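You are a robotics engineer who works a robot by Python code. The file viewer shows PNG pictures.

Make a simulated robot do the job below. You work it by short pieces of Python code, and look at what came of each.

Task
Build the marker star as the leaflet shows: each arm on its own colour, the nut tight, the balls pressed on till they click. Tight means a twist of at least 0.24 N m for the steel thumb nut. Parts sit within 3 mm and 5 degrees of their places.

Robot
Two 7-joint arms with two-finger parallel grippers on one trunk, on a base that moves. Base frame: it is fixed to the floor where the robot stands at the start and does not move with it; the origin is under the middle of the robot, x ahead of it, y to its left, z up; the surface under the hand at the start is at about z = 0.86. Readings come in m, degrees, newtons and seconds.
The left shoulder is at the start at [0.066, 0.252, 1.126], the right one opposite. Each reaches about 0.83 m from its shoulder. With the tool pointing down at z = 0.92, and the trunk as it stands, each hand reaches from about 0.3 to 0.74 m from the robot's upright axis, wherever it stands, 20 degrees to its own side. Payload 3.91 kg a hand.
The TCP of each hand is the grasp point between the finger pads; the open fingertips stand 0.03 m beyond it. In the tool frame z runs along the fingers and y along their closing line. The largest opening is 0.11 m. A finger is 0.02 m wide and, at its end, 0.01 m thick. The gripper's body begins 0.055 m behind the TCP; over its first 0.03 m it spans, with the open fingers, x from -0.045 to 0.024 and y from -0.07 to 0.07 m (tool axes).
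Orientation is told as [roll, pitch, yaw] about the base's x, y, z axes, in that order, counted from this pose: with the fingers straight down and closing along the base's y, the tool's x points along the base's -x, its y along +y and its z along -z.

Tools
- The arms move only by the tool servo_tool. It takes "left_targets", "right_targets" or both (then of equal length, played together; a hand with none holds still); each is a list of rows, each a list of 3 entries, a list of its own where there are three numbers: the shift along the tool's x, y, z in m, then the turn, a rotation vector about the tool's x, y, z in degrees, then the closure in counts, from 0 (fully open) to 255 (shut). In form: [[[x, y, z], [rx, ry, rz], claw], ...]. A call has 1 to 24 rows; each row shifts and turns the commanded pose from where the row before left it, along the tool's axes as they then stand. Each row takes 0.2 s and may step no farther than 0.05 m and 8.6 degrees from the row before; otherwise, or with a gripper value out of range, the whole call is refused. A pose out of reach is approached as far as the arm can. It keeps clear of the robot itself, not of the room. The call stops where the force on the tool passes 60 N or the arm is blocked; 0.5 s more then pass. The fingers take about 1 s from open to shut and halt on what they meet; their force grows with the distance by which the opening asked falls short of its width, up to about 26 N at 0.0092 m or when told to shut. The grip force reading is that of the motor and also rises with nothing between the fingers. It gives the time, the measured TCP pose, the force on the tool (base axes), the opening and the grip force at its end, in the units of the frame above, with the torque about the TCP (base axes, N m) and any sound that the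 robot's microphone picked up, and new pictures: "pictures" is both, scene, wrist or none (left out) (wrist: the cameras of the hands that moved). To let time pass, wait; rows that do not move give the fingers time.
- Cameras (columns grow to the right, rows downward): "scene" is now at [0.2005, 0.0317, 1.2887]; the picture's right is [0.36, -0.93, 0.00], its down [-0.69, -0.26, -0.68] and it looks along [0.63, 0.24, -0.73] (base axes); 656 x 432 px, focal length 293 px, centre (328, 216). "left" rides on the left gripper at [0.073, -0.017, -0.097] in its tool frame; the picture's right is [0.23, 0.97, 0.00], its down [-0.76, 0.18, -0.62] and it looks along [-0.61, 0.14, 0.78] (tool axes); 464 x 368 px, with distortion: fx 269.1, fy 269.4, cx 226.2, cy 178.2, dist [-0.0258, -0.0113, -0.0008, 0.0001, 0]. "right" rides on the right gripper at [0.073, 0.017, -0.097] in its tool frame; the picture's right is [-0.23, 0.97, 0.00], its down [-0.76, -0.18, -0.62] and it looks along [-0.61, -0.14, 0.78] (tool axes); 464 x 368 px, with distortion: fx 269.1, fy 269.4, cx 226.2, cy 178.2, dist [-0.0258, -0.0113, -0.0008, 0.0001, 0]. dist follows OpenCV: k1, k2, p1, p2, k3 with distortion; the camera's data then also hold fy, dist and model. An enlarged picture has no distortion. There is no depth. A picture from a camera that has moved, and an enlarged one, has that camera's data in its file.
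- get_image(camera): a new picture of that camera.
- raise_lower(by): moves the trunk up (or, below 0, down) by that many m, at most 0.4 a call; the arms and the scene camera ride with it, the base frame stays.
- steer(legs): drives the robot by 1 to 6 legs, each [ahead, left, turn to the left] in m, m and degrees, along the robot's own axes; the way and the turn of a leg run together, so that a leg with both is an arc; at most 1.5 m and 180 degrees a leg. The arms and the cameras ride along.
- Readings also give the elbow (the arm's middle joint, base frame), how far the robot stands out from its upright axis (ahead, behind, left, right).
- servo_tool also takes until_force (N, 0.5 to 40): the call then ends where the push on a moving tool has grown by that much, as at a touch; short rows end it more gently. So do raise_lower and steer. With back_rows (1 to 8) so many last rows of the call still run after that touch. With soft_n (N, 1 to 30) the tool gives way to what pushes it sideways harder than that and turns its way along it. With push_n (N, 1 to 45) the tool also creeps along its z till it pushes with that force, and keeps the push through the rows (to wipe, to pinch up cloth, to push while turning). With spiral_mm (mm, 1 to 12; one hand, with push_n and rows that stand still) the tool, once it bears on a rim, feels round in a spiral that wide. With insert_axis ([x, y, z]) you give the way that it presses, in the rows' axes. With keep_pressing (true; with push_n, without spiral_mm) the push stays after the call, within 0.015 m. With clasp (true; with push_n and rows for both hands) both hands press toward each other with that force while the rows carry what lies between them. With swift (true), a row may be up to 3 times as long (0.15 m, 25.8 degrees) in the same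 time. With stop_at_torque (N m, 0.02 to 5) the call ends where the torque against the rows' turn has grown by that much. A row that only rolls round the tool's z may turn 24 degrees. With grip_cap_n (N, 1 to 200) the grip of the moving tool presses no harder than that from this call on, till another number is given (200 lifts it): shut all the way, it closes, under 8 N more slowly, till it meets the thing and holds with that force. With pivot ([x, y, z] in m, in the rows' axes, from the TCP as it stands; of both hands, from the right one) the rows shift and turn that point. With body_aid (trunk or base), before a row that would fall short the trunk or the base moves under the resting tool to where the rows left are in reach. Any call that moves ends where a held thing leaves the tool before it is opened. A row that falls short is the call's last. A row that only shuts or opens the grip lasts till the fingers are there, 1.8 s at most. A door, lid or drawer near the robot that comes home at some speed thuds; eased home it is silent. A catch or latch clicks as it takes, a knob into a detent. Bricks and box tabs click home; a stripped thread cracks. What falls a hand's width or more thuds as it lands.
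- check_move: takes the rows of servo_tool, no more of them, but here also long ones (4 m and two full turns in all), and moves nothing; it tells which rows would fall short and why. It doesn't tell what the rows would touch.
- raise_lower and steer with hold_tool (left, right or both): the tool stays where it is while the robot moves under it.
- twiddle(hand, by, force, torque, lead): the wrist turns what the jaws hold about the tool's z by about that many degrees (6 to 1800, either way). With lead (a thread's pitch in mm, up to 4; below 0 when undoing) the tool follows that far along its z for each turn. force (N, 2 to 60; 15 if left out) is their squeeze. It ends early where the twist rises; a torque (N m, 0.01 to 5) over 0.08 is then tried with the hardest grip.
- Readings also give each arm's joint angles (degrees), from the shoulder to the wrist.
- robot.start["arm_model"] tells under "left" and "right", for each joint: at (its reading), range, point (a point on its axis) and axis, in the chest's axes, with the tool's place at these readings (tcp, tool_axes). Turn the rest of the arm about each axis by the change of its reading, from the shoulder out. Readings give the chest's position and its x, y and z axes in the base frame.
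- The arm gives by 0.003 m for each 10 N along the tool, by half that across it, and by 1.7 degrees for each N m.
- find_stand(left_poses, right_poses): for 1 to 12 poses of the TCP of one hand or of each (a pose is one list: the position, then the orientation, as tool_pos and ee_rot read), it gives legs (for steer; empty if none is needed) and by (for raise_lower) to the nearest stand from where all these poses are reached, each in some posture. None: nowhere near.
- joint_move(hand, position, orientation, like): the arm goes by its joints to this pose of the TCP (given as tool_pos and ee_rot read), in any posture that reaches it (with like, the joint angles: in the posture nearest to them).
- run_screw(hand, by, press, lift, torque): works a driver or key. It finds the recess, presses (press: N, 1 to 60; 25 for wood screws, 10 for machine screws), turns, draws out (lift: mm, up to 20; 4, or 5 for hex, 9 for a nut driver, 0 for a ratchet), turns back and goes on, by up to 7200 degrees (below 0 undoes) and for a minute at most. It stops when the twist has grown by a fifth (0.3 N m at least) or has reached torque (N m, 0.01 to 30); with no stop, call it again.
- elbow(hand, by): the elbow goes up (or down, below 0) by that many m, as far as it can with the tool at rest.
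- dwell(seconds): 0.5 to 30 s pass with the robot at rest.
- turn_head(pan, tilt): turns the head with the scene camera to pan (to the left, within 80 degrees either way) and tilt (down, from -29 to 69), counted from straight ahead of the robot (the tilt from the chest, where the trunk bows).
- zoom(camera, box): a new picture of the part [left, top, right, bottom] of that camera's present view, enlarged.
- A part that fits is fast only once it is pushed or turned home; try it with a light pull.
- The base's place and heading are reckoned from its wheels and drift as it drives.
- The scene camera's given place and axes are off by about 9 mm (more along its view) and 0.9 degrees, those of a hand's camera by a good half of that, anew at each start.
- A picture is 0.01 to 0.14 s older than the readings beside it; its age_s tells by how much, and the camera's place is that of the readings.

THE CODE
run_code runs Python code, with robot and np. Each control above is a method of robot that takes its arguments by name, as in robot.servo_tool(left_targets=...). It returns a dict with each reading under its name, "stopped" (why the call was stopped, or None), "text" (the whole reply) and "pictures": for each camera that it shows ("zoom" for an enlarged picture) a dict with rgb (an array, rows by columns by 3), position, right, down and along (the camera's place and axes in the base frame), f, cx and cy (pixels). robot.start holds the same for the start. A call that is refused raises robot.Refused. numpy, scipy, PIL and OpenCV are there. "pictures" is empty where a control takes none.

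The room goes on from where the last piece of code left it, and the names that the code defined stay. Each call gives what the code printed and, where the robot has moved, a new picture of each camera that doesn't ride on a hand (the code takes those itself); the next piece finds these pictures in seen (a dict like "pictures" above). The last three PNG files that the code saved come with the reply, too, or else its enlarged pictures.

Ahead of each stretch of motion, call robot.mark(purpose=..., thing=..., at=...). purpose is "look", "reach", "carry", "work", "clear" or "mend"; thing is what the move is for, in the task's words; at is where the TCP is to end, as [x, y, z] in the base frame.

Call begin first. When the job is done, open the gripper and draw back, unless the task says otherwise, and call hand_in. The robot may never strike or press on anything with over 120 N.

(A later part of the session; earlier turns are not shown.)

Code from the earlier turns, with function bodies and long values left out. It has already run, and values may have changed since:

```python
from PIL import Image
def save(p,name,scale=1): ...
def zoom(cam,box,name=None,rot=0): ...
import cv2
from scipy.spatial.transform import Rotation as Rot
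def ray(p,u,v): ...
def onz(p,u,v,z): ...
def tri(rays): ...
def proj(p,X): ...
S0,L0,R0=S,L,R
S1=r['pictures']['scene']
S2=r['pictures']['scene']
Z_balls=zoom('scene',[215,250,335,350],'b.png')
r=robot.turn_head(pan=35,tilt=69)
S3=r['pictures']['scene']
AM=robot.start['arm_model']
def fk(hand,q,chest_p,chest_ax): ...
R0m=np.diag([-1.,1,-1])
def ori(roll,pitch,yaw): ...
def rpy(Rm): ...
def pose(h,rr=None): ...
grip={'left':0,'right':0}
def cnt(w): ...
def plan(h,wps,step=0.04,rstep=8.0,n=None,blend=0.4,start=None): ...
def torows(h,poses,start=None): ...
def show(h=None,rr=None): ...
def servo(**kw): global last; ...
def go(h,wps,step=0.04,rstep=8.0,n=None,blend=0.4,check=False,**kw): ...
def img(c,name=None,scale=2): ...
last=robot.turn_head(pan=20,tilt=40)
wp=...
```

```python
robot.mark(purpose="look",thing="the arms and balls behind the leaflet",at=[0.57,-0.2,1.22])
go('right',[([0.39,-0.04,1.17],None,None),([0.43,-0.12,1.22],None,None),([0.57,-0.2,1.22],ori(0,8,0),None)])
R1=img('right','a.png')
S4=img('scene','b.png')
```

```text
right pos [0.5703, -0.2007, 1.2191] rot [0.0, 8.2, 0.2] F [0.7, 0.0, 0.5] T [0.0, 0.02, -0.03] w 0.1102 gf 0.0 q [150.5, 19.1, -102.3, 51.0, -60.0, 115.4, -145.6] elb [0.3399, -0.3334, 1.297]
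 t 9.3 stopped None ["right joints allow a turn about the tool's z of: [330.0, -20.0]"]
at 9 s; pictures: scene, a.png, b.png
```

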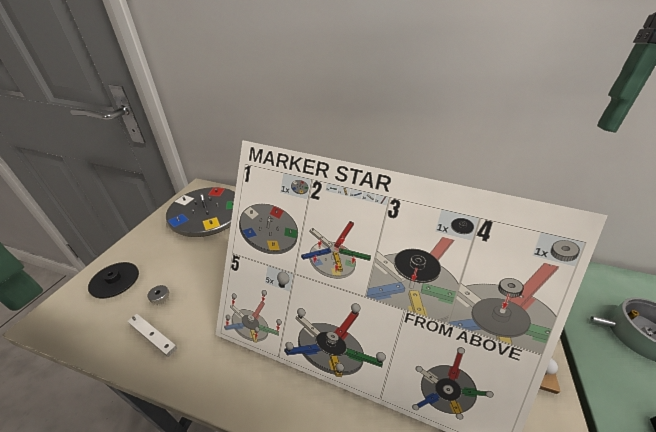

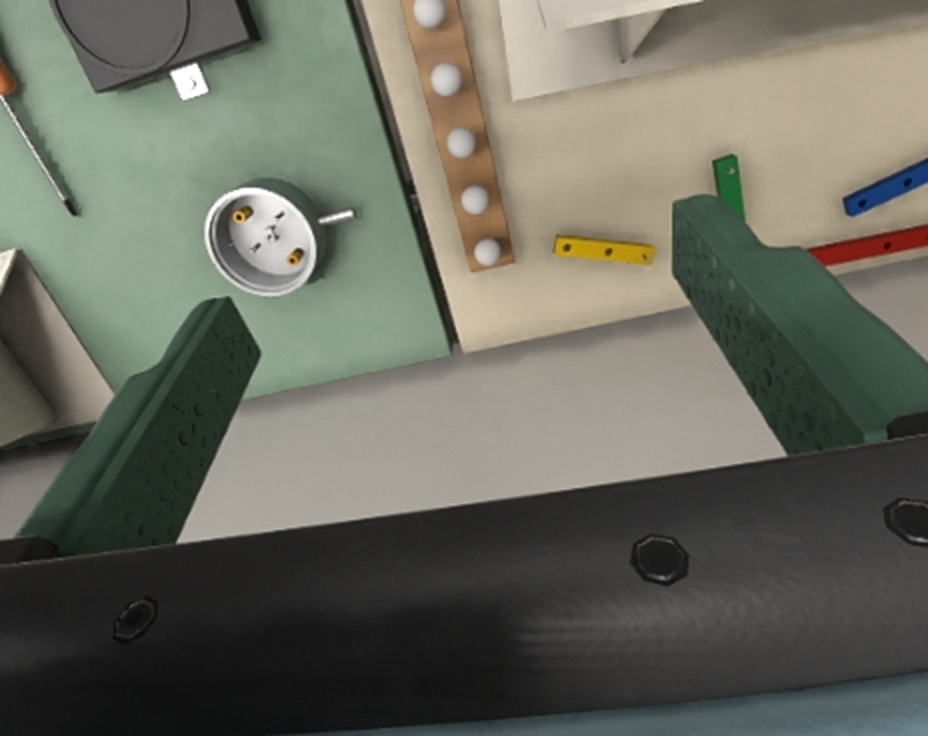

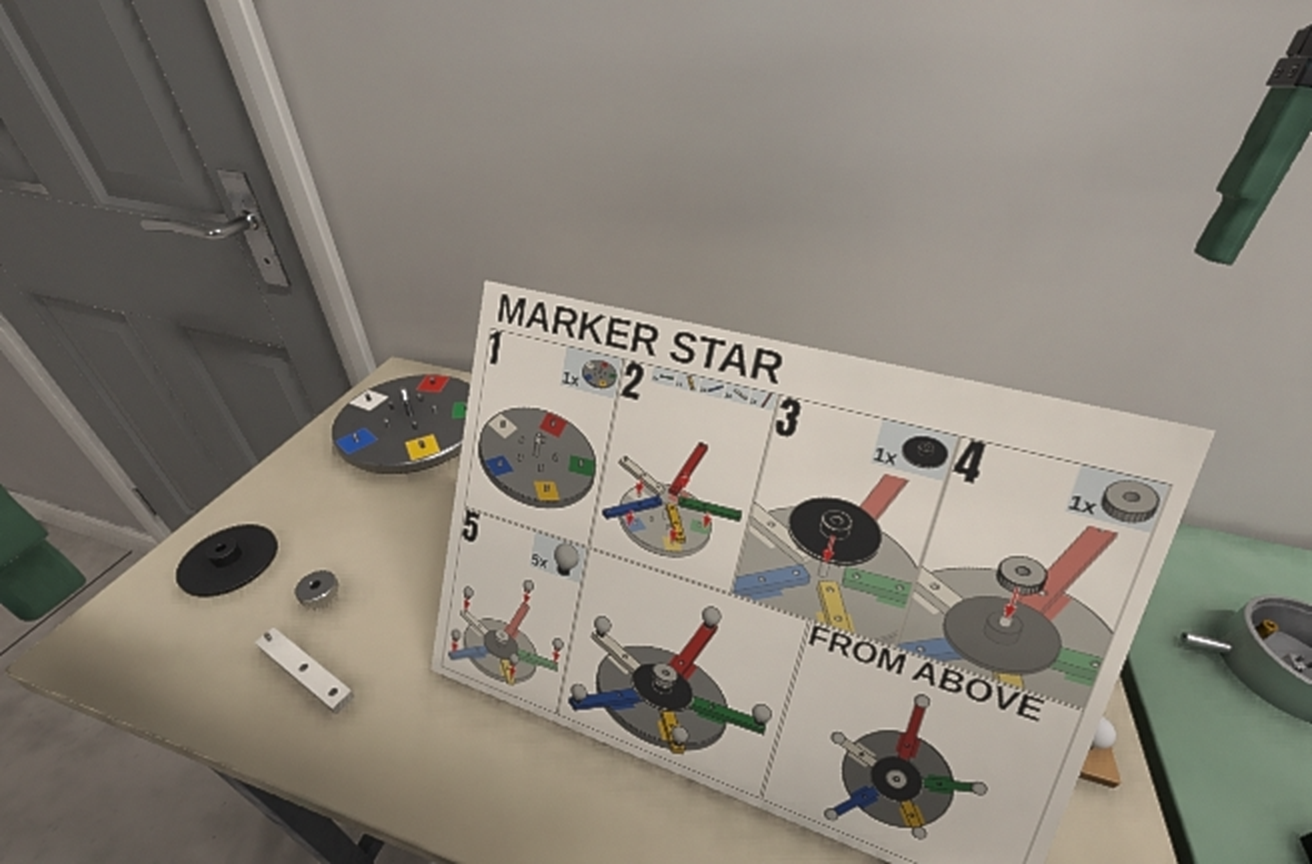

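```python
for n,(u,v,z) in dict(y1=(567,247,.888),y2=(609,251,.888),y3=(645,256,.888),g3=(730,170,.888),g=(733,210,.888),b1=(863,203,.888),b2=(909,183,.888),r2=(887,245,.888),r=(815,257,.888),
   ball1=(429,12,.915),ball2=(446,79,.915),ball3=(461,143,.915),ball4=(475,200,.915),ball5=(488,252,.915),tc=(463,352,.88),te=(690,307,.88),foot=(513,100,.88),foot2=(920,35,.88),top=(547,28,1.135),top2=(700,2,1.135)).items():
    print(n,onz(R1,u/2,v/2,z))
Zr1=zoom('right',[200,0,464,190],'a.png')
zoom('scene',[290,175,400,290],'b.png')
zoom('scene',[270,290,520,432],'c.png');
```

```text
y1 [ 0.6767 -0.138   0.888 ]
y2 [ 0.6875 -0.1039  0.888 ]
y3 [ 0.6982 -0.0746  0.888 ]
g3 [ 0.6406 -0.0063  0.888 ]
g [ 0.6733 -0.0032  0.888 ]
b1 [0.6885 0.0999 0.888 ]
b2 [0.6791 0.1345 0.888 ]
r2 [0.7295 0.125  0.888 ]
r [0.7283 0.0659 0.888 ]
ball1 [ 0.4891 -0.2089  0.915 ]
ball2 [ 0.5301 -0.2071  0.915 ]
ball3 [ 0.5729 -0.2059  0.915 ]
ball4 [ 0.6152 -0.2043  0.915 ]
ball5 [ 0.6577 -0.2025  0.915 ]
tc [ 0.7631 -0.2463  0.88  ]
te [ 0.7587 -0.0353  0.88  ]
foot [ 0.5565 -0.1629  0.88  ]
foot2 [0.5724 0.1321 0.88  ]
top [ 0.5135 -0.1614  1.135 ]
top2 [ 0.5163 -0.1157  1.135 ]
at 9 s; pictures: a.png, b.png, c.png
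```

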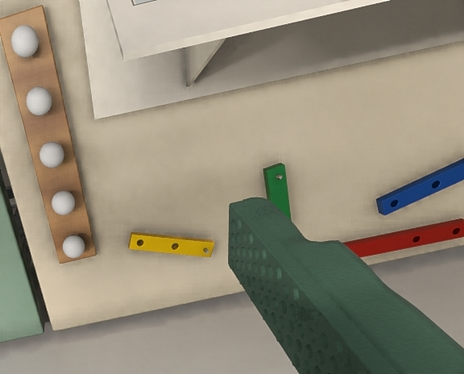

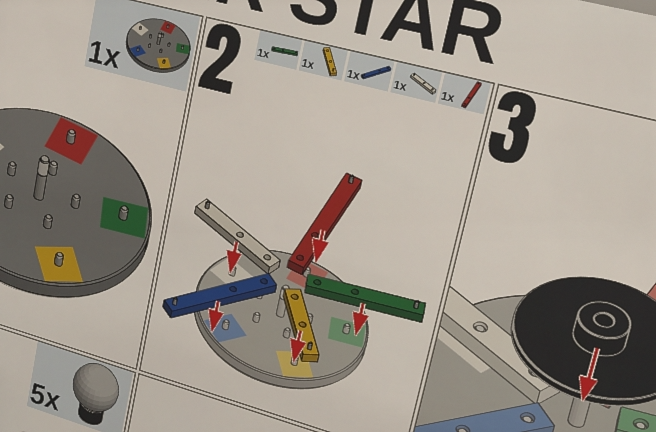

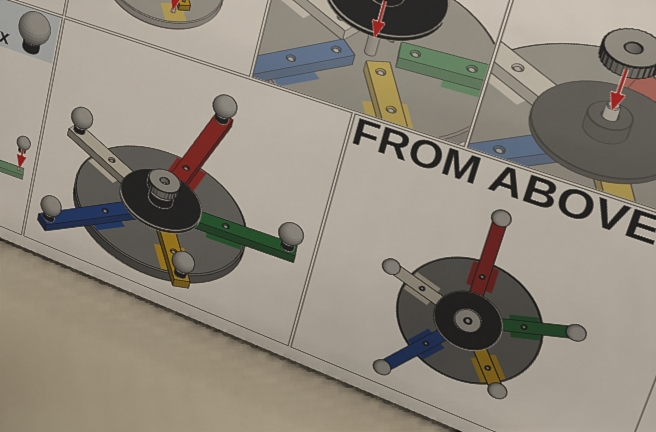

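```python
for z in [0,0.15,0.3]:
    print(z,onz(L0,55,1,z),onz(S3,220,247,z),onz(S3,408,325,z),onz(S3,500,365,z))
Zs4=zoom('scene',[70,170,270,370])
Zr1b=zoom('right',[200,0,340,150])
robot.mark(purpose="reach",thing="the arms behind the leaflet",at=[0.57,-0.2,1.22])
last=robot.raise_lower(by=0.12,hold_tool='both')
print(last['text'])
```

```text
0 [ 0.438  -0.3072  0.    ] [0.4279 0.6693 0.    ] [ 0.437  -0.2191  0.    ] [ 0.4343 -0.5857  0.    ]
0.15 [ 0.4075 -0.23    0.15  ] [0.3987 0.5932 0.15  ] [ 0.4067 -0.19    0.15  ] [ 0.4044 -0.5132  0.15  ]
0.3 [ 0.377  -0.1529  0.3   ] [0.3695 0.5171 0.3   ] [ 0.3765 -0.1609  0.3   ] [ 0.3744 -0.4406  0.3   ]
time: 12.0
left_tool_pos: [0.2615, 0.3453, 1.1381]
left_ee_rot: [0.0, 0.2, 0.1]
left_force: [-0.2, 0.5, -0.5]
left_wrist_torque: [0.02, 0.01, 0.0]
left_grip_width: 0.11
left_gripper_force: 0.1
left_joint angles: [4.3, 113.1, 10.1, 139.1, -70.1, 76.6, -130.3]
left_elbow: [0.0451, 0.5571, 1.3882]
right_tool_pos: [0.5706, -0.201, 1.2176]
right_ee_rot: [0.0, 8.2, 0.2]
right_force: [0.0, -0.5, 0.0]
right_wrist_torque: [0.03, -0.03, -0.02]
right_grip_width: 0.1102
right_gripper_force: 0.1
right_joint angles: [119.8, 16.0, -110.3, 46.1, -61.7, 102.1, -152.2]
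right_elbow: [0.3156, -0.3181, 1.3689]
trunk travel left (down, up): [-0.51, 0.004]
robot x, y, heading: [-0.0025, 0.0052, 0.2]
stands out: [0.653, 0.28, 0.635, 0.393]
chest position: [-0.0128, -0.0007, 1.2606]
chest axes: [[0.99, 0.0, -0.1409], [0.0, 1.0, 0.0], [0.1409, 0.0, 0.99]]
head pan, tilt: [20.0, 39.9]
at 12 s; pictures: scene, 043_zoom.png, 044_zoom.png
```

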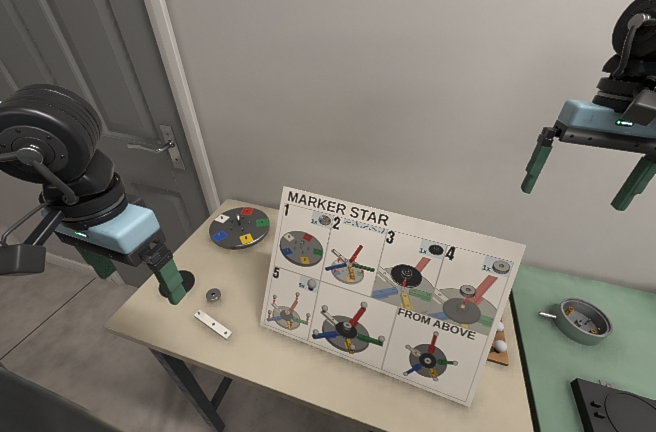

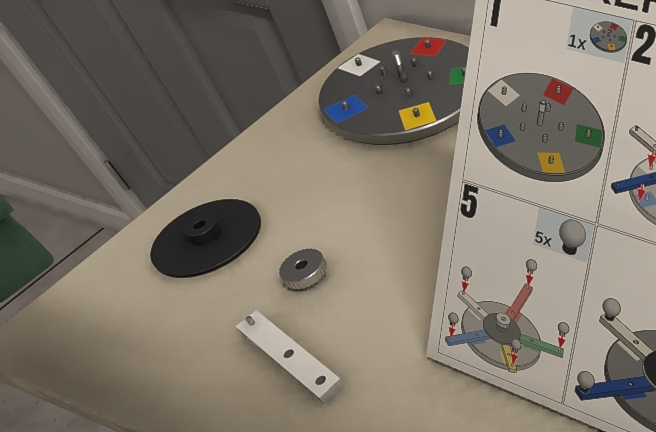

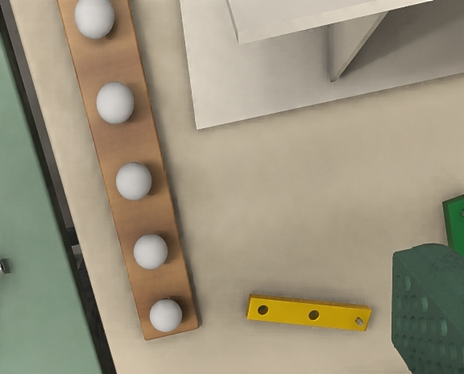

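```python
S5=img('scene'); print({k:v for k,v in S5.items() if k!='rgb'})
Z5a=zoom('scene',[90,180,330,350],'a.png')
Z5b=zoom('scene',[360,230,620,420],'b.png')
save(R1,'c.png',3)
print(onz(S5,220,428,0),onz(S5,212,428,0))
```

```text
{'position': array([0.1046, 0.0324, 1.4414]), 'right': array([ 0.3419, -0.9397, -0.0001]), 'down': array([-0.6032, -0.2194, -0.7668]), 'along': array([ 0.7206,  0.2622, -0.6419]), 'f': 293.2, 'cx': 328.0, 'cy': 216.0, 'age_s': 0.019}
[0.2956 0.5742 0.    ] [0.2844 0.6051 0.    ]
at 12 s; pictures: a.png, b.png, c.png
```

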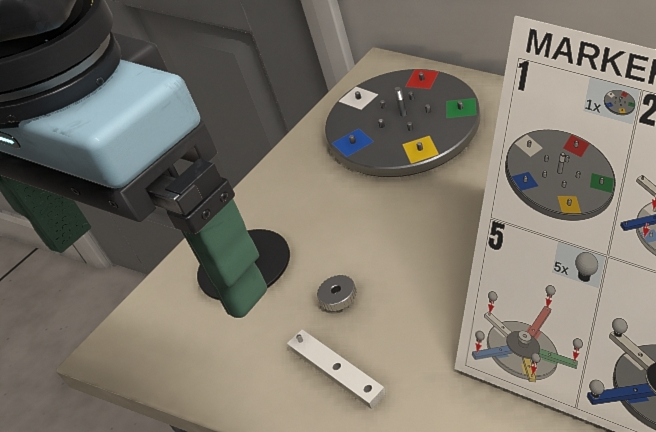

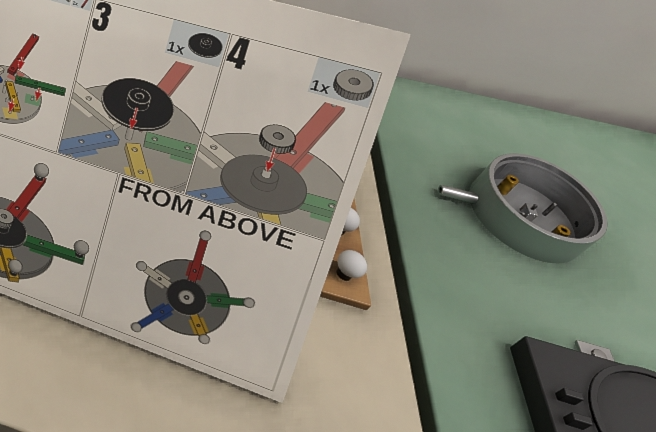

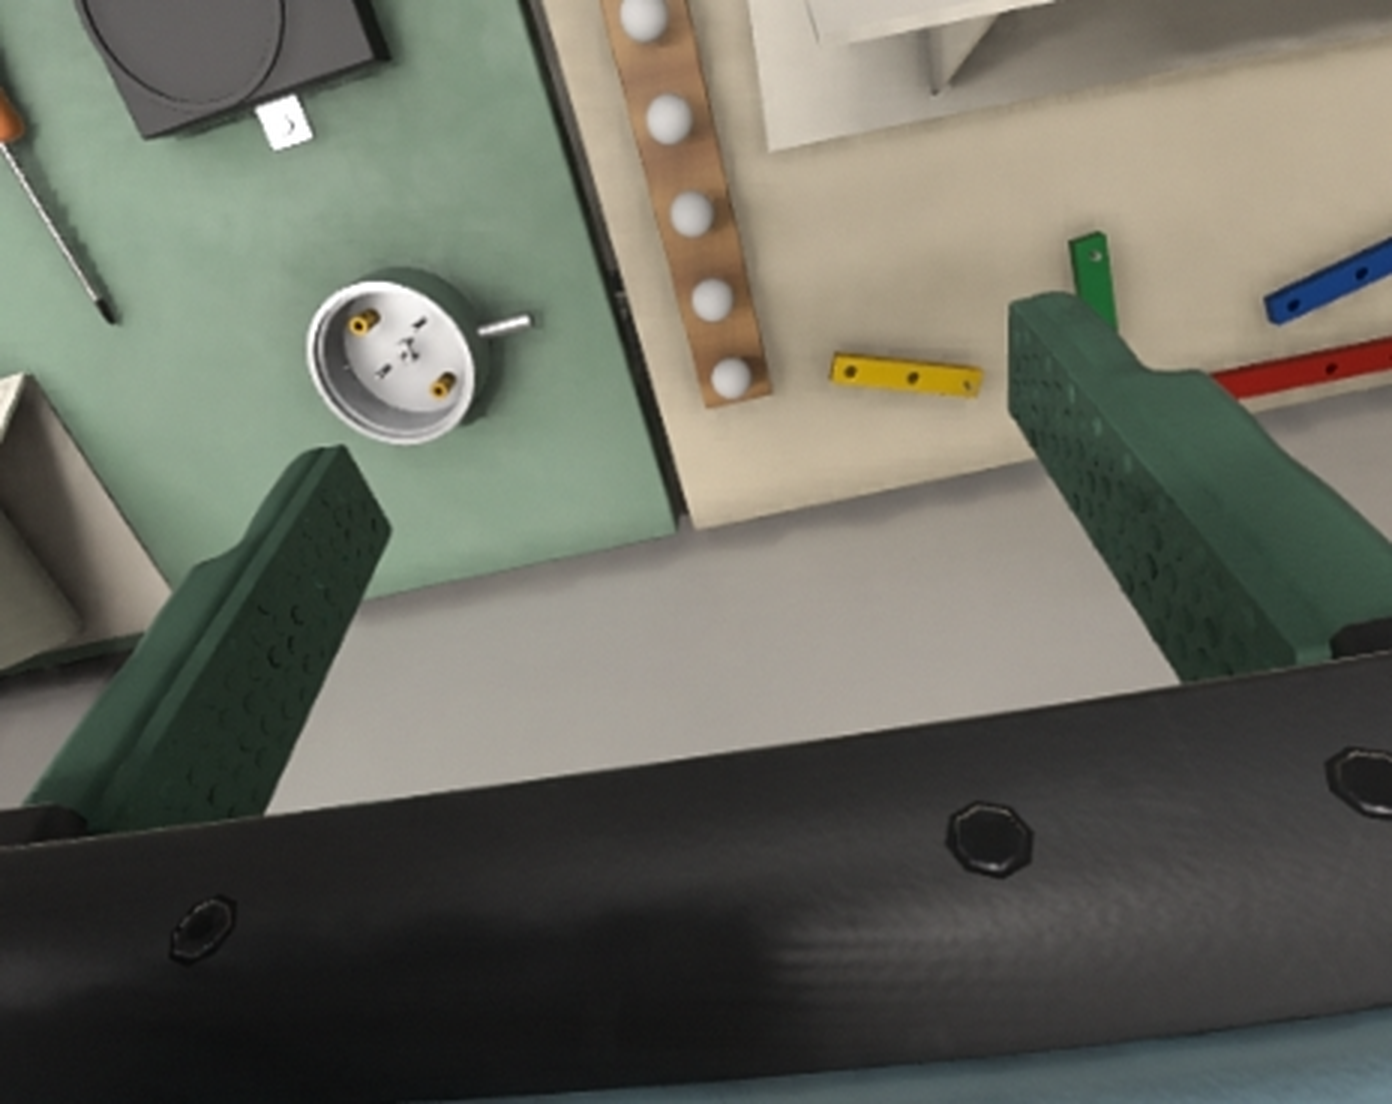

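```python
from scipy.optimize import least_squares
def camR(p):
    M=np.stack([p['right'],p['down'],p['along']],1); U,_,Vt=np.linalg.svd(M); return U@Vt
def corr(p,e):
    M=camR(p); M2=M@Rot.from_rotvec(e[3:6]).as_matrix(); q=dict(p)
    q['position']=np.array(p['position'])+M@e[:3]; q['right'],q['down'],q['along']=M2.T
    return q
obs={
'tr':[('scene',S0,625.5,166),('scene',S2,208.5,197),('scene',S4,607.5,215.5),('scene',Z5b,410,34),('right',R1,821/3,43/3)],
'tl':[('scene',S1,494.5,158),('scene',S4,242.5,140.5),('scene',Z5a,515,15)],
'br':[('scene',S0,501,397),('scene',S2,288.5,402),('scene',S3,490,287),('scene',Z5b,280,403),('right',R0,70.5,87)],
'bl':[('scene',S0,224,284),('scene',S1,376,321),('scene',S3,233,181),('scene',Zs4,427,356),('scene',Z5a,455,369),('right',R0,399,17.5),('left',L0,156,106.5)],
'nut':[('scene',Zs4,301.5,264.5),('scene',Z5a,336,288.5),('left',L0,241,144.7),('scene',S1,343,255.5)],
'cap':[('scene',Zs4,199,224.5),('left',L0,304,159.8)],
'wh1':[('scene',Zs4,320.5,380.5),('scene',Z5a,367.5,388.5),('left',L0,198.5,90)],
'wh2':[('scene',Zs4,289,353.5),('scene',Z5a,336.5,366),('left',L0,222.3,101)],
'tc1':[('scene',Z5a,57,374),('left',L0,389,81),('scene',S1,248,232),('scene',S0,22,281)],
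'tc2':[('scene',Z5a,374,47),('scene',Zs4,384,19),('scene',S1,404,173)],
'ypin':[('scene',Z5a,419.5,144),('scene',Zs4,416,109.5),('left',L0,228,226.5)],
'bpin':[('scene',Z5a,352,137),('scene',Zs4,344.5,102),('left',L0,267.5,227)],
'stud':[('scene',Z5a,398.5,89),('scene',Zs4,396,53)],
'ball1':[('scene',Z5b,352,265),('scene',Z_balls,317,275),('right',R1,644/3,18/3)],
'ball2':[('scene',Z5b,347,219),('scene',Z_balls,257,207),('right',R1,669/3,119/3)],
'ball3':[('scene',Z_balls,204,146),('right',R1,692/3,214/3)],
'rod':[('scene',Z5b,439,190),('scene',Z_balls,357,34),('right',R1,533/3,321/3),('scene',S4,591,319)],
'pic_red':[('scene',Z5b,41,171),('scene',S4,355.5,308),('right',R0,240,134.5),('scene',S0,360,259)],
'pic_green':[('scene',Z5b,81,248),('scene',S4,381,356.5),('right',R0,194.5,102.5),('scene',S0,382.5,305)],
'pic_ab':[('scene',Z5b,186.5,297),('scene',S4,448,389.5),('right',R0,126.5,109.5),('scene',S0,446,336),('scene',S2,213.5,412)],
'pic_abr':[('scene',Z5b,205.5,235.5),('scene',S4,461,350.5),('right',R0,123.5,149.5),('scene',S0,461.5,300),('scene',S2,196,374)],
}
names=list(obs);cams=['scene','left','right']
X0=np.array([tri([ray(p,u,v) for c,p,u,v in obs[n]])[0] for n in names])
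def res(x):
    E={c:x[6*i:6*i+6] for i,c in enumerate(cams)};X=x[18:].reshape(-1,3);o=[]
    for n,Xi in zip(names,X):
        for c,p,u,v in obs[n]: o+=list((proj(corr(p,E[c]),Xi)-[u,v])/0.8)
    for c in cams:
        s=1 if c=='scene' else .6
        o+=list(E[c][:3]/(.006*s))+list(E[c][3:]/np.radians(.6*s))
    return np.array(o)
sol=least_squares(res,np.r_[np.zeros(18),X0.ravel()],loss='soft_l1')
E={c:sol.x[6*i:6*i+6] for i,c in enumerate(cams)}
for c in cams: print(c,E[c][:3]*1000,np.degrees(E[c][3:]))
sd=np.sqrt(np.diag(np.linalg.inv(sol.jac.T@sol.jac)))
W=dict(zip(names,sol.x[18:].reshape(-1,3)))
for n,s in zip(names,sd[18:].reshape(-1,3)): print(n,W[n],s)
print(np.sqrt(np.mean(sol.fun**2)),np.abs(sol.fun).max())
R1c=corr(R1,E['right'])
zt=W['tc1'][2]
for n,(u,v,z) in dict(y1=(567,247,.008),y2=(609,251,.008),y3=(645,256,.008),g3=(730,170,.008),g=(733,210,.008),b1=(863,203,.008),b2=(909,183,.008),r2=(887,245,.008),r=(815,257,.008),
   ball4=(475,200,.035),ball5=(488,252,.035),tc=(463,352,0),te=(690,307,0),foot=(513,100,0),foot2=(920,35,0)).items():
    print(n,onz(R1c,u/2,v/2,z+zt))
```

```text
scene [ 3.8283 -4.7131  0.6499] [ 0.1104  1.2483 -0.5546]
left [-1.6489  2.0066  2.6771] [-0.3143 -0.1735 -0.2496]
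right [ 2.7369 -2.7012  6.8037] [ 0.0408 -0.1348 -0.2204]
tr [ 0.5151 -0.1595  1.126 ] [0.0013 0.0016 0.0024]
tl [0.53   0.2626 1.1234] [0.0041 0.0027 0.0034]
br [ 0.3658 -0.1553  0.8632] [0.0018 0.0015 0.0041]
bl [0.376  0.2635 0.8657] [0.0014 0.0018 0.0036]
nut [0.4037 0.3988 0.8748] [0.0017 0.0024 0.0036]
cap [0.404  0.5036 0.8788] [0.0019 0.0033 0.0039]
wh1 [0.3347 0.3195 0.87  ] [0.0013 0.0019 0.0035]
wh2 [0.343  0.3551 0.8694] [0.0013 0.002  0.0035]
tc1 [0.2647 0.5799 0.8522] [0.002  0.0039 0.0046]
tc2 [0.7398 0.5901 0.8611] [0.0109 0.0113 0.0099]
ypin [0.5845 0.4217 0.8846] [0.0031 0.0032 0.0041]
bpin [0.5707 0.498  0.8821] [0.0031 0.0037 0.0043]
stud [0.6274 0.4696 0.9135] [0.0056 0.0057 0.006 ]
ball1 [ 0.4891 -0.2087  0.8862] [0.0014 0.0016 0.0027]
ball2 [ 0.5321 -0.2069  0.8885] [0.0015 0.0017 0.0027]
ball3 [ 0.5767 -0.2059  0.8878] [0.0017 0.0017 0.0028]
rod [ 0.6174 -0.3095  0.8629] [0.0021 0.0023 0.0032]
pic_red [0.4308 0.0616 0.9679] [0.0043 0.0015 0.0075]
pic_green [0.4017 0.0162 0.9245] [0.0027 0.0012 0.0059]
pic_ab [ 0.3962 -0.0704  0.9131] [0.0018 0.0011 0.0039]
pic_abr [ 0.4225 -0.0709  0.9627] [0.0021 0.0012 0.0037]
0.6217164721072751 2.174177261333128
y1 [ 0.685  -0.135   0.8602]
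y2 [ 0.6961 -0.0994  0.8602]
y3 [ 0.7072 -0.0688  0.8602]
g3 [0.6468 0.0023 0.8602]
g [0.6809 0.0056 0.8602]
b1 [0.6964 0.113  0.8602]
b2 [0.6864 0.1491 0.8602]
r2 [0.739  0.1392 0.8602]
r [0.738  0.0778 0.8602]
ball4 [ 0.6213 -0.2045  0.8872]
ball5 [ 0.6658 -0.2025  0.8872]
tc [ 0.7754 -0.2481  0.8522]
te [ 0.77   -0.0278  0.8522]
foot [ 0.5594 -0.1614  0.8522]
foot2 [0.5752 0.1462 0.8522]
at 12 s; pictures: none, as the robot has not moved
```

```python
S1c=corr(S1,E['scene']);S5c=corr(S5,E['scene'])
for n,(u,v) in dict(doorb=(280,210),corner=(246,170),wall2=(135,205)).items():
    print(n,onz(S1c,u,v,0))
def crop(p,box,name,scale=4):
    im=Image.fromarray(p['rgb']).crop(box); im=im.resize((im.width*scale,im.height*scale),Image.BICUBIC); im.save(name)
crop(S1,(220,0,480,260),'a.png',4)
Z5c=zoom('scene',[100,100,300,300],'b.png')
Z5d=zoom('scene',[500,60,656,220],'c.png')
```

```text
doorb [0.7235 1.6328 0.    ]
corner [0.6889 2.2677 0.    ]
wall2 [-0.1487  2.1811  0.    ]
at 12 s; pictures: a.png, b.png, c.png
```

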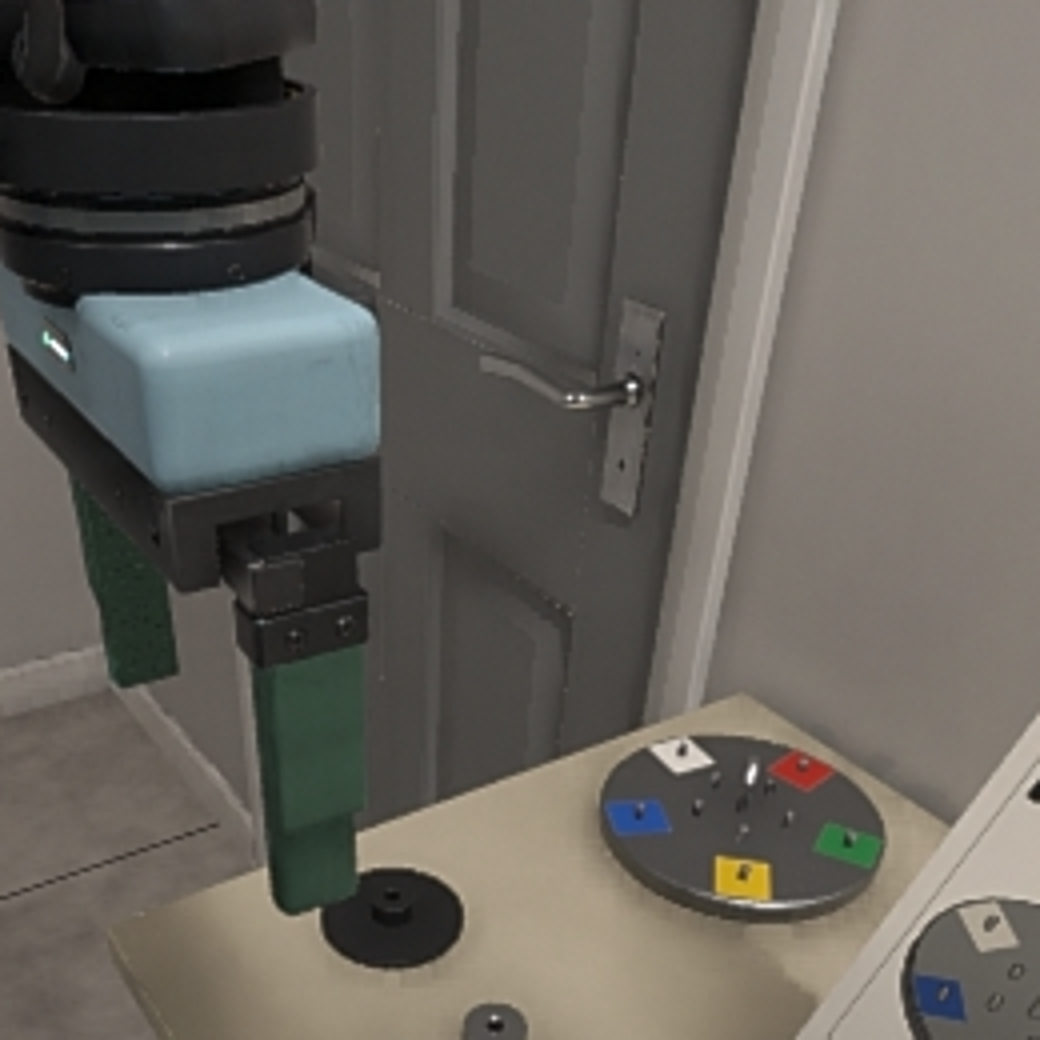

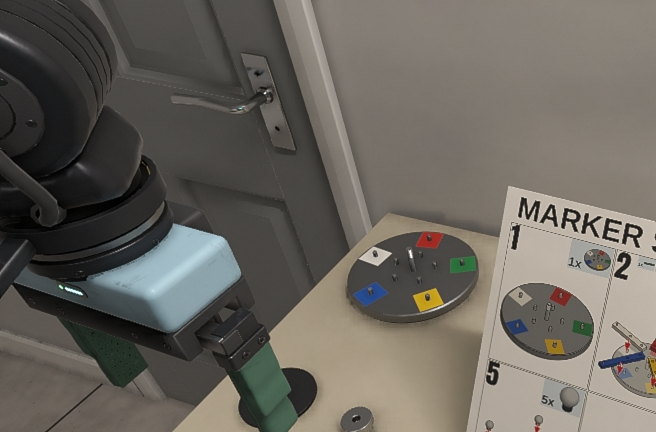

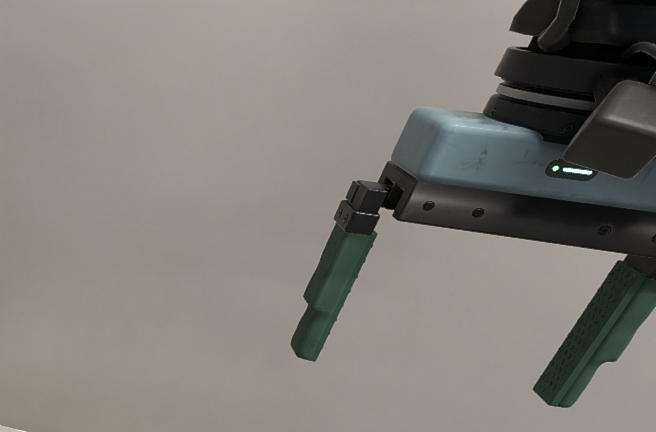

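```python
cs=lambda p:corr(p,E['scene'])
print('keyhole',tri([ray(cs(S1),375.3,116),ray(cs(Z5c),277.5,129),ray(cs(S0),132,79),ray(cs(S4),127,129.5)]))
print('baseboard',[onz(cs(S1),220+u/4,v/4,0) for u,v in [(108,690),(245,855),(150,745)]], [onz(cs(Z5c),u,v,0) for u,v in [(0,348),(90,375),(150,398),(178,405)]])
# right gripper in Z5d: project onto the plane tool x = +0.02
p,Q=pose('right')
def intool(pic,u,v,axis,val,p,Q):
    o,d=ray(pic,u,v); o=Q.T@(o-p); d=Q.T@d; return o+d*(val-o[axis])/d[axis]
for n,(u,v,x) in dict(housing=(401,220,.02),housing_top=(425,113,.02),tip=(303,361,.01),tipin=(314,360,.01),tip2=(548,405,.01),tip2o=(571,404,.01),step=(615,360,.01)).items():
    print(n,intool(cs(Z5d),u,v,0,x,p,Q))
# overlay arm model on scene pictures
def overlay(pic,rr,name,hand):
    im=np.ascontiguousarray(pic['rgb'].copy()); P,t,Rt=fk(hand,rr[hand+'_joint angles'],rr['chest position'],rr['chest axes'])
    pc=cs(pic)
    segs=[(P[1],P[3]),(P[3],P[5]),(P[5],P[6])]
    for a,b in segs:
        for s in np.linspace(0,1,5):
            X=a+(b-a)*s; v=X-pc['position']; dist=np.linalg.norm(v)
            if v@pc['along']<0.08: continue
            v/=dist; e1=np.cross(v,[0,0,1]);e1/=np.linalg.norm(e1);e2=np.cross(v,e1); al=np.arcsin(.05/dist)
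            c=np.array([pc['position']+v*np.cos(al)+np.sin(al)*(np.cos(t)*e1+np.sin(t)*e2) for t in np.linspace(0,6.3,40)])
            cv2.polylines(im,[proj(pc,c).astype(np.int32)],True,(255,0,0),1)
    Image.fromarray(im).save(name)
overlay(S2,robot.start,'a.png','right'); overlay(S5,last,'b.png','left'); overlay(S1,robot.start,'c.png','left')
```

```text
keyhole (array([0.7152, 0.727 , 0.9881]), [np.float64(0.0021306912633119635), np.float64(0.002219918309242197), np.float64(0.006827360637547979), np.float64(0.008009324938217002)])
baseboard [array([0.6833, 2.2254, 0.    ]), array([0.7144, 1.5902, 0.    ]), array([0.6887, 1.9909, 0.    ])] [array([0.7033, 2.0843, 0.    ]), array([0.7201, 1.7519, 0.    ]), array([0.718 , 1.5294, 0.    ]), array([0.7264, 1.4401, 0.    ])]
housing [ 0.02    0.0541 -0.0568]
housing_top [ 0.02    0.0653 -0.1058]
tip [0.01  0.063 0.029]
tipin [0.01   0.0581 0.0272]
tip2 [ 0.01   -0.0539  0.0279]
tip2o [ 0.01   -0.0628  0.025 ]
step [ 0.01   -0.0677 -0.0022]
at 12 s; pictures: a.png, b.png, c.png
```

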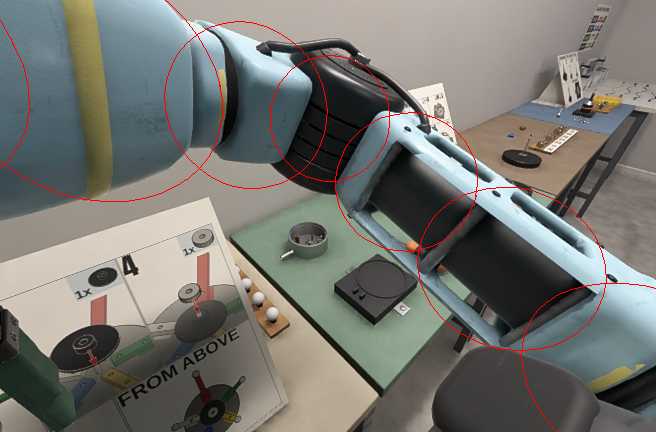

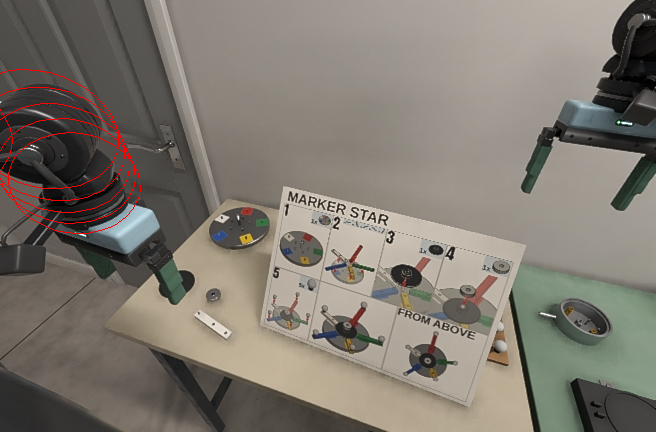

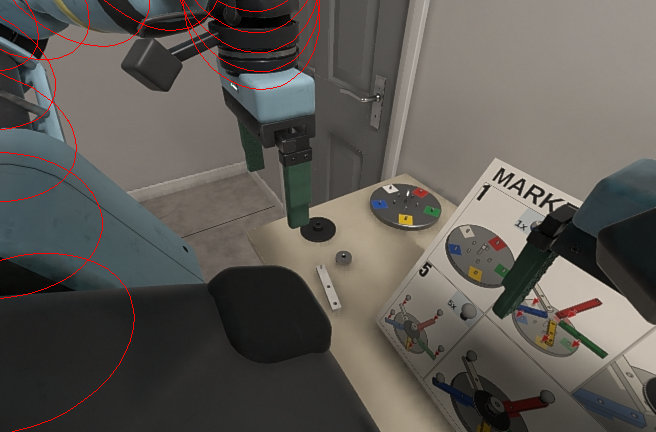

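```python
def Rz(a): return Rot.from_euler('z',a,degrees=True).as_matrix()
CH_P=np.array(last['chest position'])-np.array([-0.0025,0.0052,0]); CH_A=np.array(last['chest axes'])
def chest(b): return Rz(b[2])@CH_P+np.array([b[0],b[1],0]), CH_A@Rz(b[2]).T
def rotm(a,t):
    K=np.array([[0,-a[2],a[1]],[a[2],0,-a[0]],[-a[1],a[0],0]]); return np.eye(3)+np.sin(t)*K+(1-np.cos(t))*K@K
MM={h:dict(pts=np.array(AM[h]['point']),ax=np.array(AM[h]['axis'])/np.linalg.norm(AM[h]['axis'],axis=1)[:,None],at=np.array(AM[h]['at']),rng=np.array(AM[h]['range']),tcp=np.array(AM[h]['tcp']),Rt=np.array(AM[h]['tool_axes']).T) for h in AM}
def fkj(h,q,ch):
    m=MM[h];Rm=np.array(ch[1]).T;t=np.array(ch[0]);P=[];A=[]
    for i in range(7):
        P.append(Rm@m['pts'][i]+t);A.append(Rm@m['ax'][i])
        Ri=rotm(m['ax'][i],np.radians(q[i]-m['at'][i])); t=t+Rm@(m['pts'][i]-Ri@m['pts'][i]);Rm=Rm@Ri
    tcp=Rm@m['tcp']+t;P=np.array(P);A=np.array(A)
    J=np.vstack([np.cross(A,tcp-P).T,A.T*0.2])
    return P,tcp,Rm@m['Rt'],J
def ik(h,q,ch,p,Q,it=40):
    q=np.array(q,float);rng=MM[h]['rng']
    for _ in range(it):
        P,t,Rt,J=fkj(h,q,ch); e=np.r_[p-t,0.2*Rot.from_matrix(Q@Rt.T).as_rotvec()]
        if np.linalg.norm(e)<2e-4: break
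        for _ in range(3):
            dq=np.degrees(J.T@np.linalg.solve(J@J.T+1e-4*np.eye(6),e))
            bad=((q<=rng[:,0]+1e-6)&(dq<-1e-9))|((q>=rng[:,1]-1e-6)&(dq>1e-9))
            if not bad.any(): break
            J=J.copy();J[:,bad]=0
        dq*=min(1,20/max(1e-9,np.abs(dq).max())); q=np.clip(q+dq,rng[:,0],rng[:,1])
    return q,np.linalg.norm(e)
# obstacle point cloud: leaflet sheet and ribs
from scipy.spatial import cKDTree
def mkleaf(bl,br,tl,tr):
    a,b=np.meshgrid(np.linspace(0,1,86),np.linspace(0,1,62));a=a.reshape(-1,1);b=b.reshape(-1,1)
    sheet=(bl*(1-a)+br*a)*(1-b)+(tl*(1-a)+tr*a)*b
    back=((tl*(1-a)+tr*a)*b+(1-b)*((tl*(1-a)+tr*a)*[1,1,0]+[0.04,0,0.86]))[(a[:,0]>.15)&(a[:,0]<.85)]
    return cKDTree(np.vstack([sheet,back]))
LEAF=mkleaf(W['bl'],W['br'],np.array([0.524,0.263,1.125]),W['tr'])
def wallx(y): return 0.772-0.02*(y-0.1)
def toolpts(h,w=0.03):
    s=1 if h=='right' else -1;o=[]
    hw=max(.053,w/2+.017)
    for x in (-.045,-.01,.024):
        for y in np.linspace(-hw,hw,5):
            for z in (-.055,-.08,-.105): o.append([x,y,z,0.002])
    for y in (-1,1):
        for z in np.linspace(-.05,.022,5): o.append([0,y*(w/2+.006),z,0.01])
    o+= [[0.083,s*0.019,-0.108,0.031],[0.05,s*.01,-.125,.012],[0,0,-.125,.042],[0,0,-.155,.042],[0,0,-.19,.052]]
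    return np.array(o)
def clear(h,q,ch,w=0.03):
    P,t,Rt,J=fkj(h,q,ch); T=toolpts(h,w)
    arm=np.array([np.r_[a+(b-a)*s,r0+(r1-r0)*s] for a,b,r0,r1 in [(P[1],P[3],.055,.055),(P[3],P[4],.06,.05),(P[4],P[5],.05,.048)] for s in np.linspace(0,1,10)])
    tl=np.c_[T[:,:3]@Rt.T+t,T[:,3]]
    al=np.vstack([arm,tl])
    return np.array([(LEAF.query(arm[:,:3])[0]-arm[:,3]).min(),(LEAF.query(tl[:,:3])[0]-tl[:,3]).min(),(wallx(al[:,1])-al[:,0]-al[:,3]).min()])
def selfmotion(h,ch,p,Q,seeds):
    out=[]
    for s in seeds:
        q,e=ik(h,s,ch,p,Q,60)
        if e>1e-3: continue
        out.append(q)
        for sg in (1,-1):
            q1=q.copy();nprev=None
            for k in range(25):
                J=fkj(h,q1,ch)[3];nv=np.linalg.svd(J)[2][-1]
                nv=nv*sg if nprev is None else nv*np.sign(nv@nprev)
                nprev=nv;q2=q1+nv*10
                if (q2<MM[h]['rng'][:,0]).any() or (q2>MM[h]['rng'][:,1]).any():break
                q1,e=ik(h,q2,ch,p,Q,5)
                if e>1e-3:break
                out.append(q1)
        break
    return out
def oc(thc,tilt=0): return ori(0,-tilt,thc-180)   # camera toward azimuth thc, tool leaning to the camera's side
tg={'yellow':([.69,-.117,.892],oc(-109)),'green':([.705,.008,.892],oc(-175)),'blue':([.69,.13,.892],oc(105)),'red':([.735,.155,.892],oc(90)),'white':([.34,.337,.892],oc(77)),
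    'Pyellow':([.60,.44,.905],oc(48)),'Pgreen':([.646,.435,.905],oc(-62)),'Pblue':([.59,.487,.905],oc(154)),'Pred':([.667,.477,.905],oc(190)),'Pwhite':([.632,.51,.905],oc(82)),
    'ball1':([.489,-.215,.908],oc(-90,20)),'ball3':([.577,-.206,.908],oc(-90,10)),'ball5':([.665,-.203,.908],oc(-90,0)),'Bwhite':([.64,.575,.92],oc(90,10)),'Bred':([.74,.49,.92],oc(180,25))}
seeds=[[110,40,-110,50,-40,70,j] for j in (-90,90,-160,160,0)]
def evalstand(b,keys=None,h='right',seeds=seeds):
    ch=chest(b);print('stand',b)
    for k in keys or tg:
        p,Q=tg[k];qs=selfmotion(h,ch,np.array(p),Q,seeds)
        if not qs: print('  ',k,'--');continue
        c=np.array([clear(h,q,ch) for q in qs]);i=c[:,0].argmax()
        print('  ',k,c[i].round(3),'n',len(qs),'ok',(c[:,0]>.015).sum(),qs[i].round())
for b in [(0.03,0.3,45),(0.03,0.35,60),(0.03,0.2,45)]: evalstand(b)
```

```text
stand (0.03, 0.3, 45)
   yellow [0.082 0.09  0.019] n 5 ok 5 [ -62.  126.  -45.   70. -136.  -42. -124.]
   green [0.082 0.051 0.017] n 25 ok 25 [ -38.  113.  -19.   80.  -41.   34. -171.]
   blue [0.05  0.081 0.017] n 26 ok 9 [ 116.   79. -144.   88.  -84.   54.  -55.]
   red [ 0.07   0.129 -0.02 ] n 25 ok 8 [ 111.   68. -143.   75.  -71.   52.  -48.]
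   white [0.05  0.038 0.176] n 18 ok 3 [ 111.   29. -146.  135. -122.   48.   81.]
   Pyellow [0.071 0.143 0.064] n 22 ok 7 [ 112.   31. -146.   83.  -65.   45.   32.]
   Pgreen [0.076 0.161 0.059] n 21 ok 7 [ 109.   31. -145.   72.  -60.   48.  132.]
   Pblue [0.092 0.183 0.108] n 21 ok 7 [ 110.   23. -146.   75.  -58.   46.  -75.]
   Pred [0.071 0.207 0.043] n 20 ok 6 [ 104.   24. -144.   56.  -50.   53. -129.]
   Pwhite [0.075 0.219 0.069] n 20 ok 6 [ 103.   21. -141.   58.  -54.   53.  -14.]
   ball1 [0.056 0.033 0.234] n 4 ok 4 [  32.  113. -118.   84. -161.  -45. -162.]
   ball3 [0.021 0.053 0.145] n 8 ok 8 [  -0.  110.  -86.   78. -161.  -40. -150.]
   ball5 [0.068 0.092 0.057] n 5 ok 5 [ -59.  117.  -52.   64. -136.  -47. -150.]
   Bwhite --
   Bred [0.071 0.214 0.004] n 16 ok 6 [ 103.   21. -145.   55.  -80.   45.  -97.]
stand (0.03, 0.35, 60)
   yellow [0.084 0.09  0.019] n 12 ok 12 [ -40.  100.  -75.   62. -133.  -48. -134.]
   green [0.056 0.051 0.017] n 10 ok 4 [  72.  113. -116.   80.  -65.   44. -172.]
   blue [0.099 0.081 0.017] n 33 ok 22 [ -30.  120.  -52.   95.   11.   19. -127.]
   red [ 0.125  0.129 -0.02 ] n 33 ok 24 [ -37.  120.  -42.   85.    3.   26. -101.]
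   white --
   Pyellow [0.071 0.143 0.064] n 24 ok 12 [ 119.   69. -147.  106.  -93.   52.   47.]
   Pgreen [0.087 0.161 0.059] n 24 ok 12 [ 119.   68. -147.   97.  -86.   52.  146.]
   Pblue [0.095 0.183 0.107] n 22 ok 9 [ 115.   60. -143.  102.  -89.   51.  -57.]
   Pred [0.101 0.207 0.043] n 24 ok 10 [ 115.   59. -146.   87.  -76.   50. -112.]
   Pwhite [0.108 0.219 0.069] n 23 ok 10 [ 115.   54. -147.   90.  -77.   48.    4.]
   ball1 [0.058 0.033 0.234] n 4 ok 4 [  94.  146. -133.   60.  -43.   68.   44.]
   ball3 [0.    0.053 0.145] n 11 ok 0 [  82.  127. -145.   58.  -20.   54.   43.]
   ball5 [0.047 0.092 0.057] n 12 ok 12 [ -61.   89.  -67.   45. -124.  -60. -157.]
   Bwhite [0.125 0.301 0.067] n 19 ok 10 [ 110.   37. -146.   70.  -61.   60.  -12.]
   Bred [0.1   0.214 0.004] n 20 ok 9 [ 114.   57. -145.   87. -109.   50.  -78.]
stand (0.03, 0.2, 45)
   yellow [0.09  0.09  0.019] n 6 ok 6 [ -57.  135.  -39.   82. -142.  -32. -114.]
   green [0.052 0.051 0.017] n 28 ok 10 [ 117.   80. -145.   84.  -81.   54. -140.]
   blue [0.074 0.081 0.017] n 25 ok 8 [ 112.   63. -144.   85.  -77.   50.  -46.]
   red [ 0.078  0.129 -0.02 ] n 22 ok 7 [ 106.   55. -141.   69.  -66.   51.  -41.]
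   white [0.087 0.038 0.232] n 18 ok 5 [ 116.   10. -146.  119. -100.   36.   73.]
   Pyellow [0.05  0.143 0.064] n 20 ok 6 [ 105.   14. -147.   59.  -47.   51.   23.]
   Pgreen [0.044 0.161 0.059] n 20 ok 5 [ 100.   14. -146.   45.  -43.   56.  122.]
   Pblue [0.047 0.183 0.108] n 19 ok 4 [  99.    7. -142.   45.  -47.   58.  -85.]
   Pred --
   Pwhite --
   ball1 [0.071 0.033 0.234] n 4 ok 4 [  21.  117. -101.  104. -160.  -29. -158.]
   ball3 [0.037 0.053 0.145] n 7 ok 7 [ -11.  117.  -70.   96. -159.  -27. -145.]
   ball5 [0.08  0.092 0.057] n 6 ok 6 [ -57.  131.  -50.   81. -128.  -39. -151.]
   Bwhite --
   Bred --
at 12 s; pictures: none, as the robot has not moved
```

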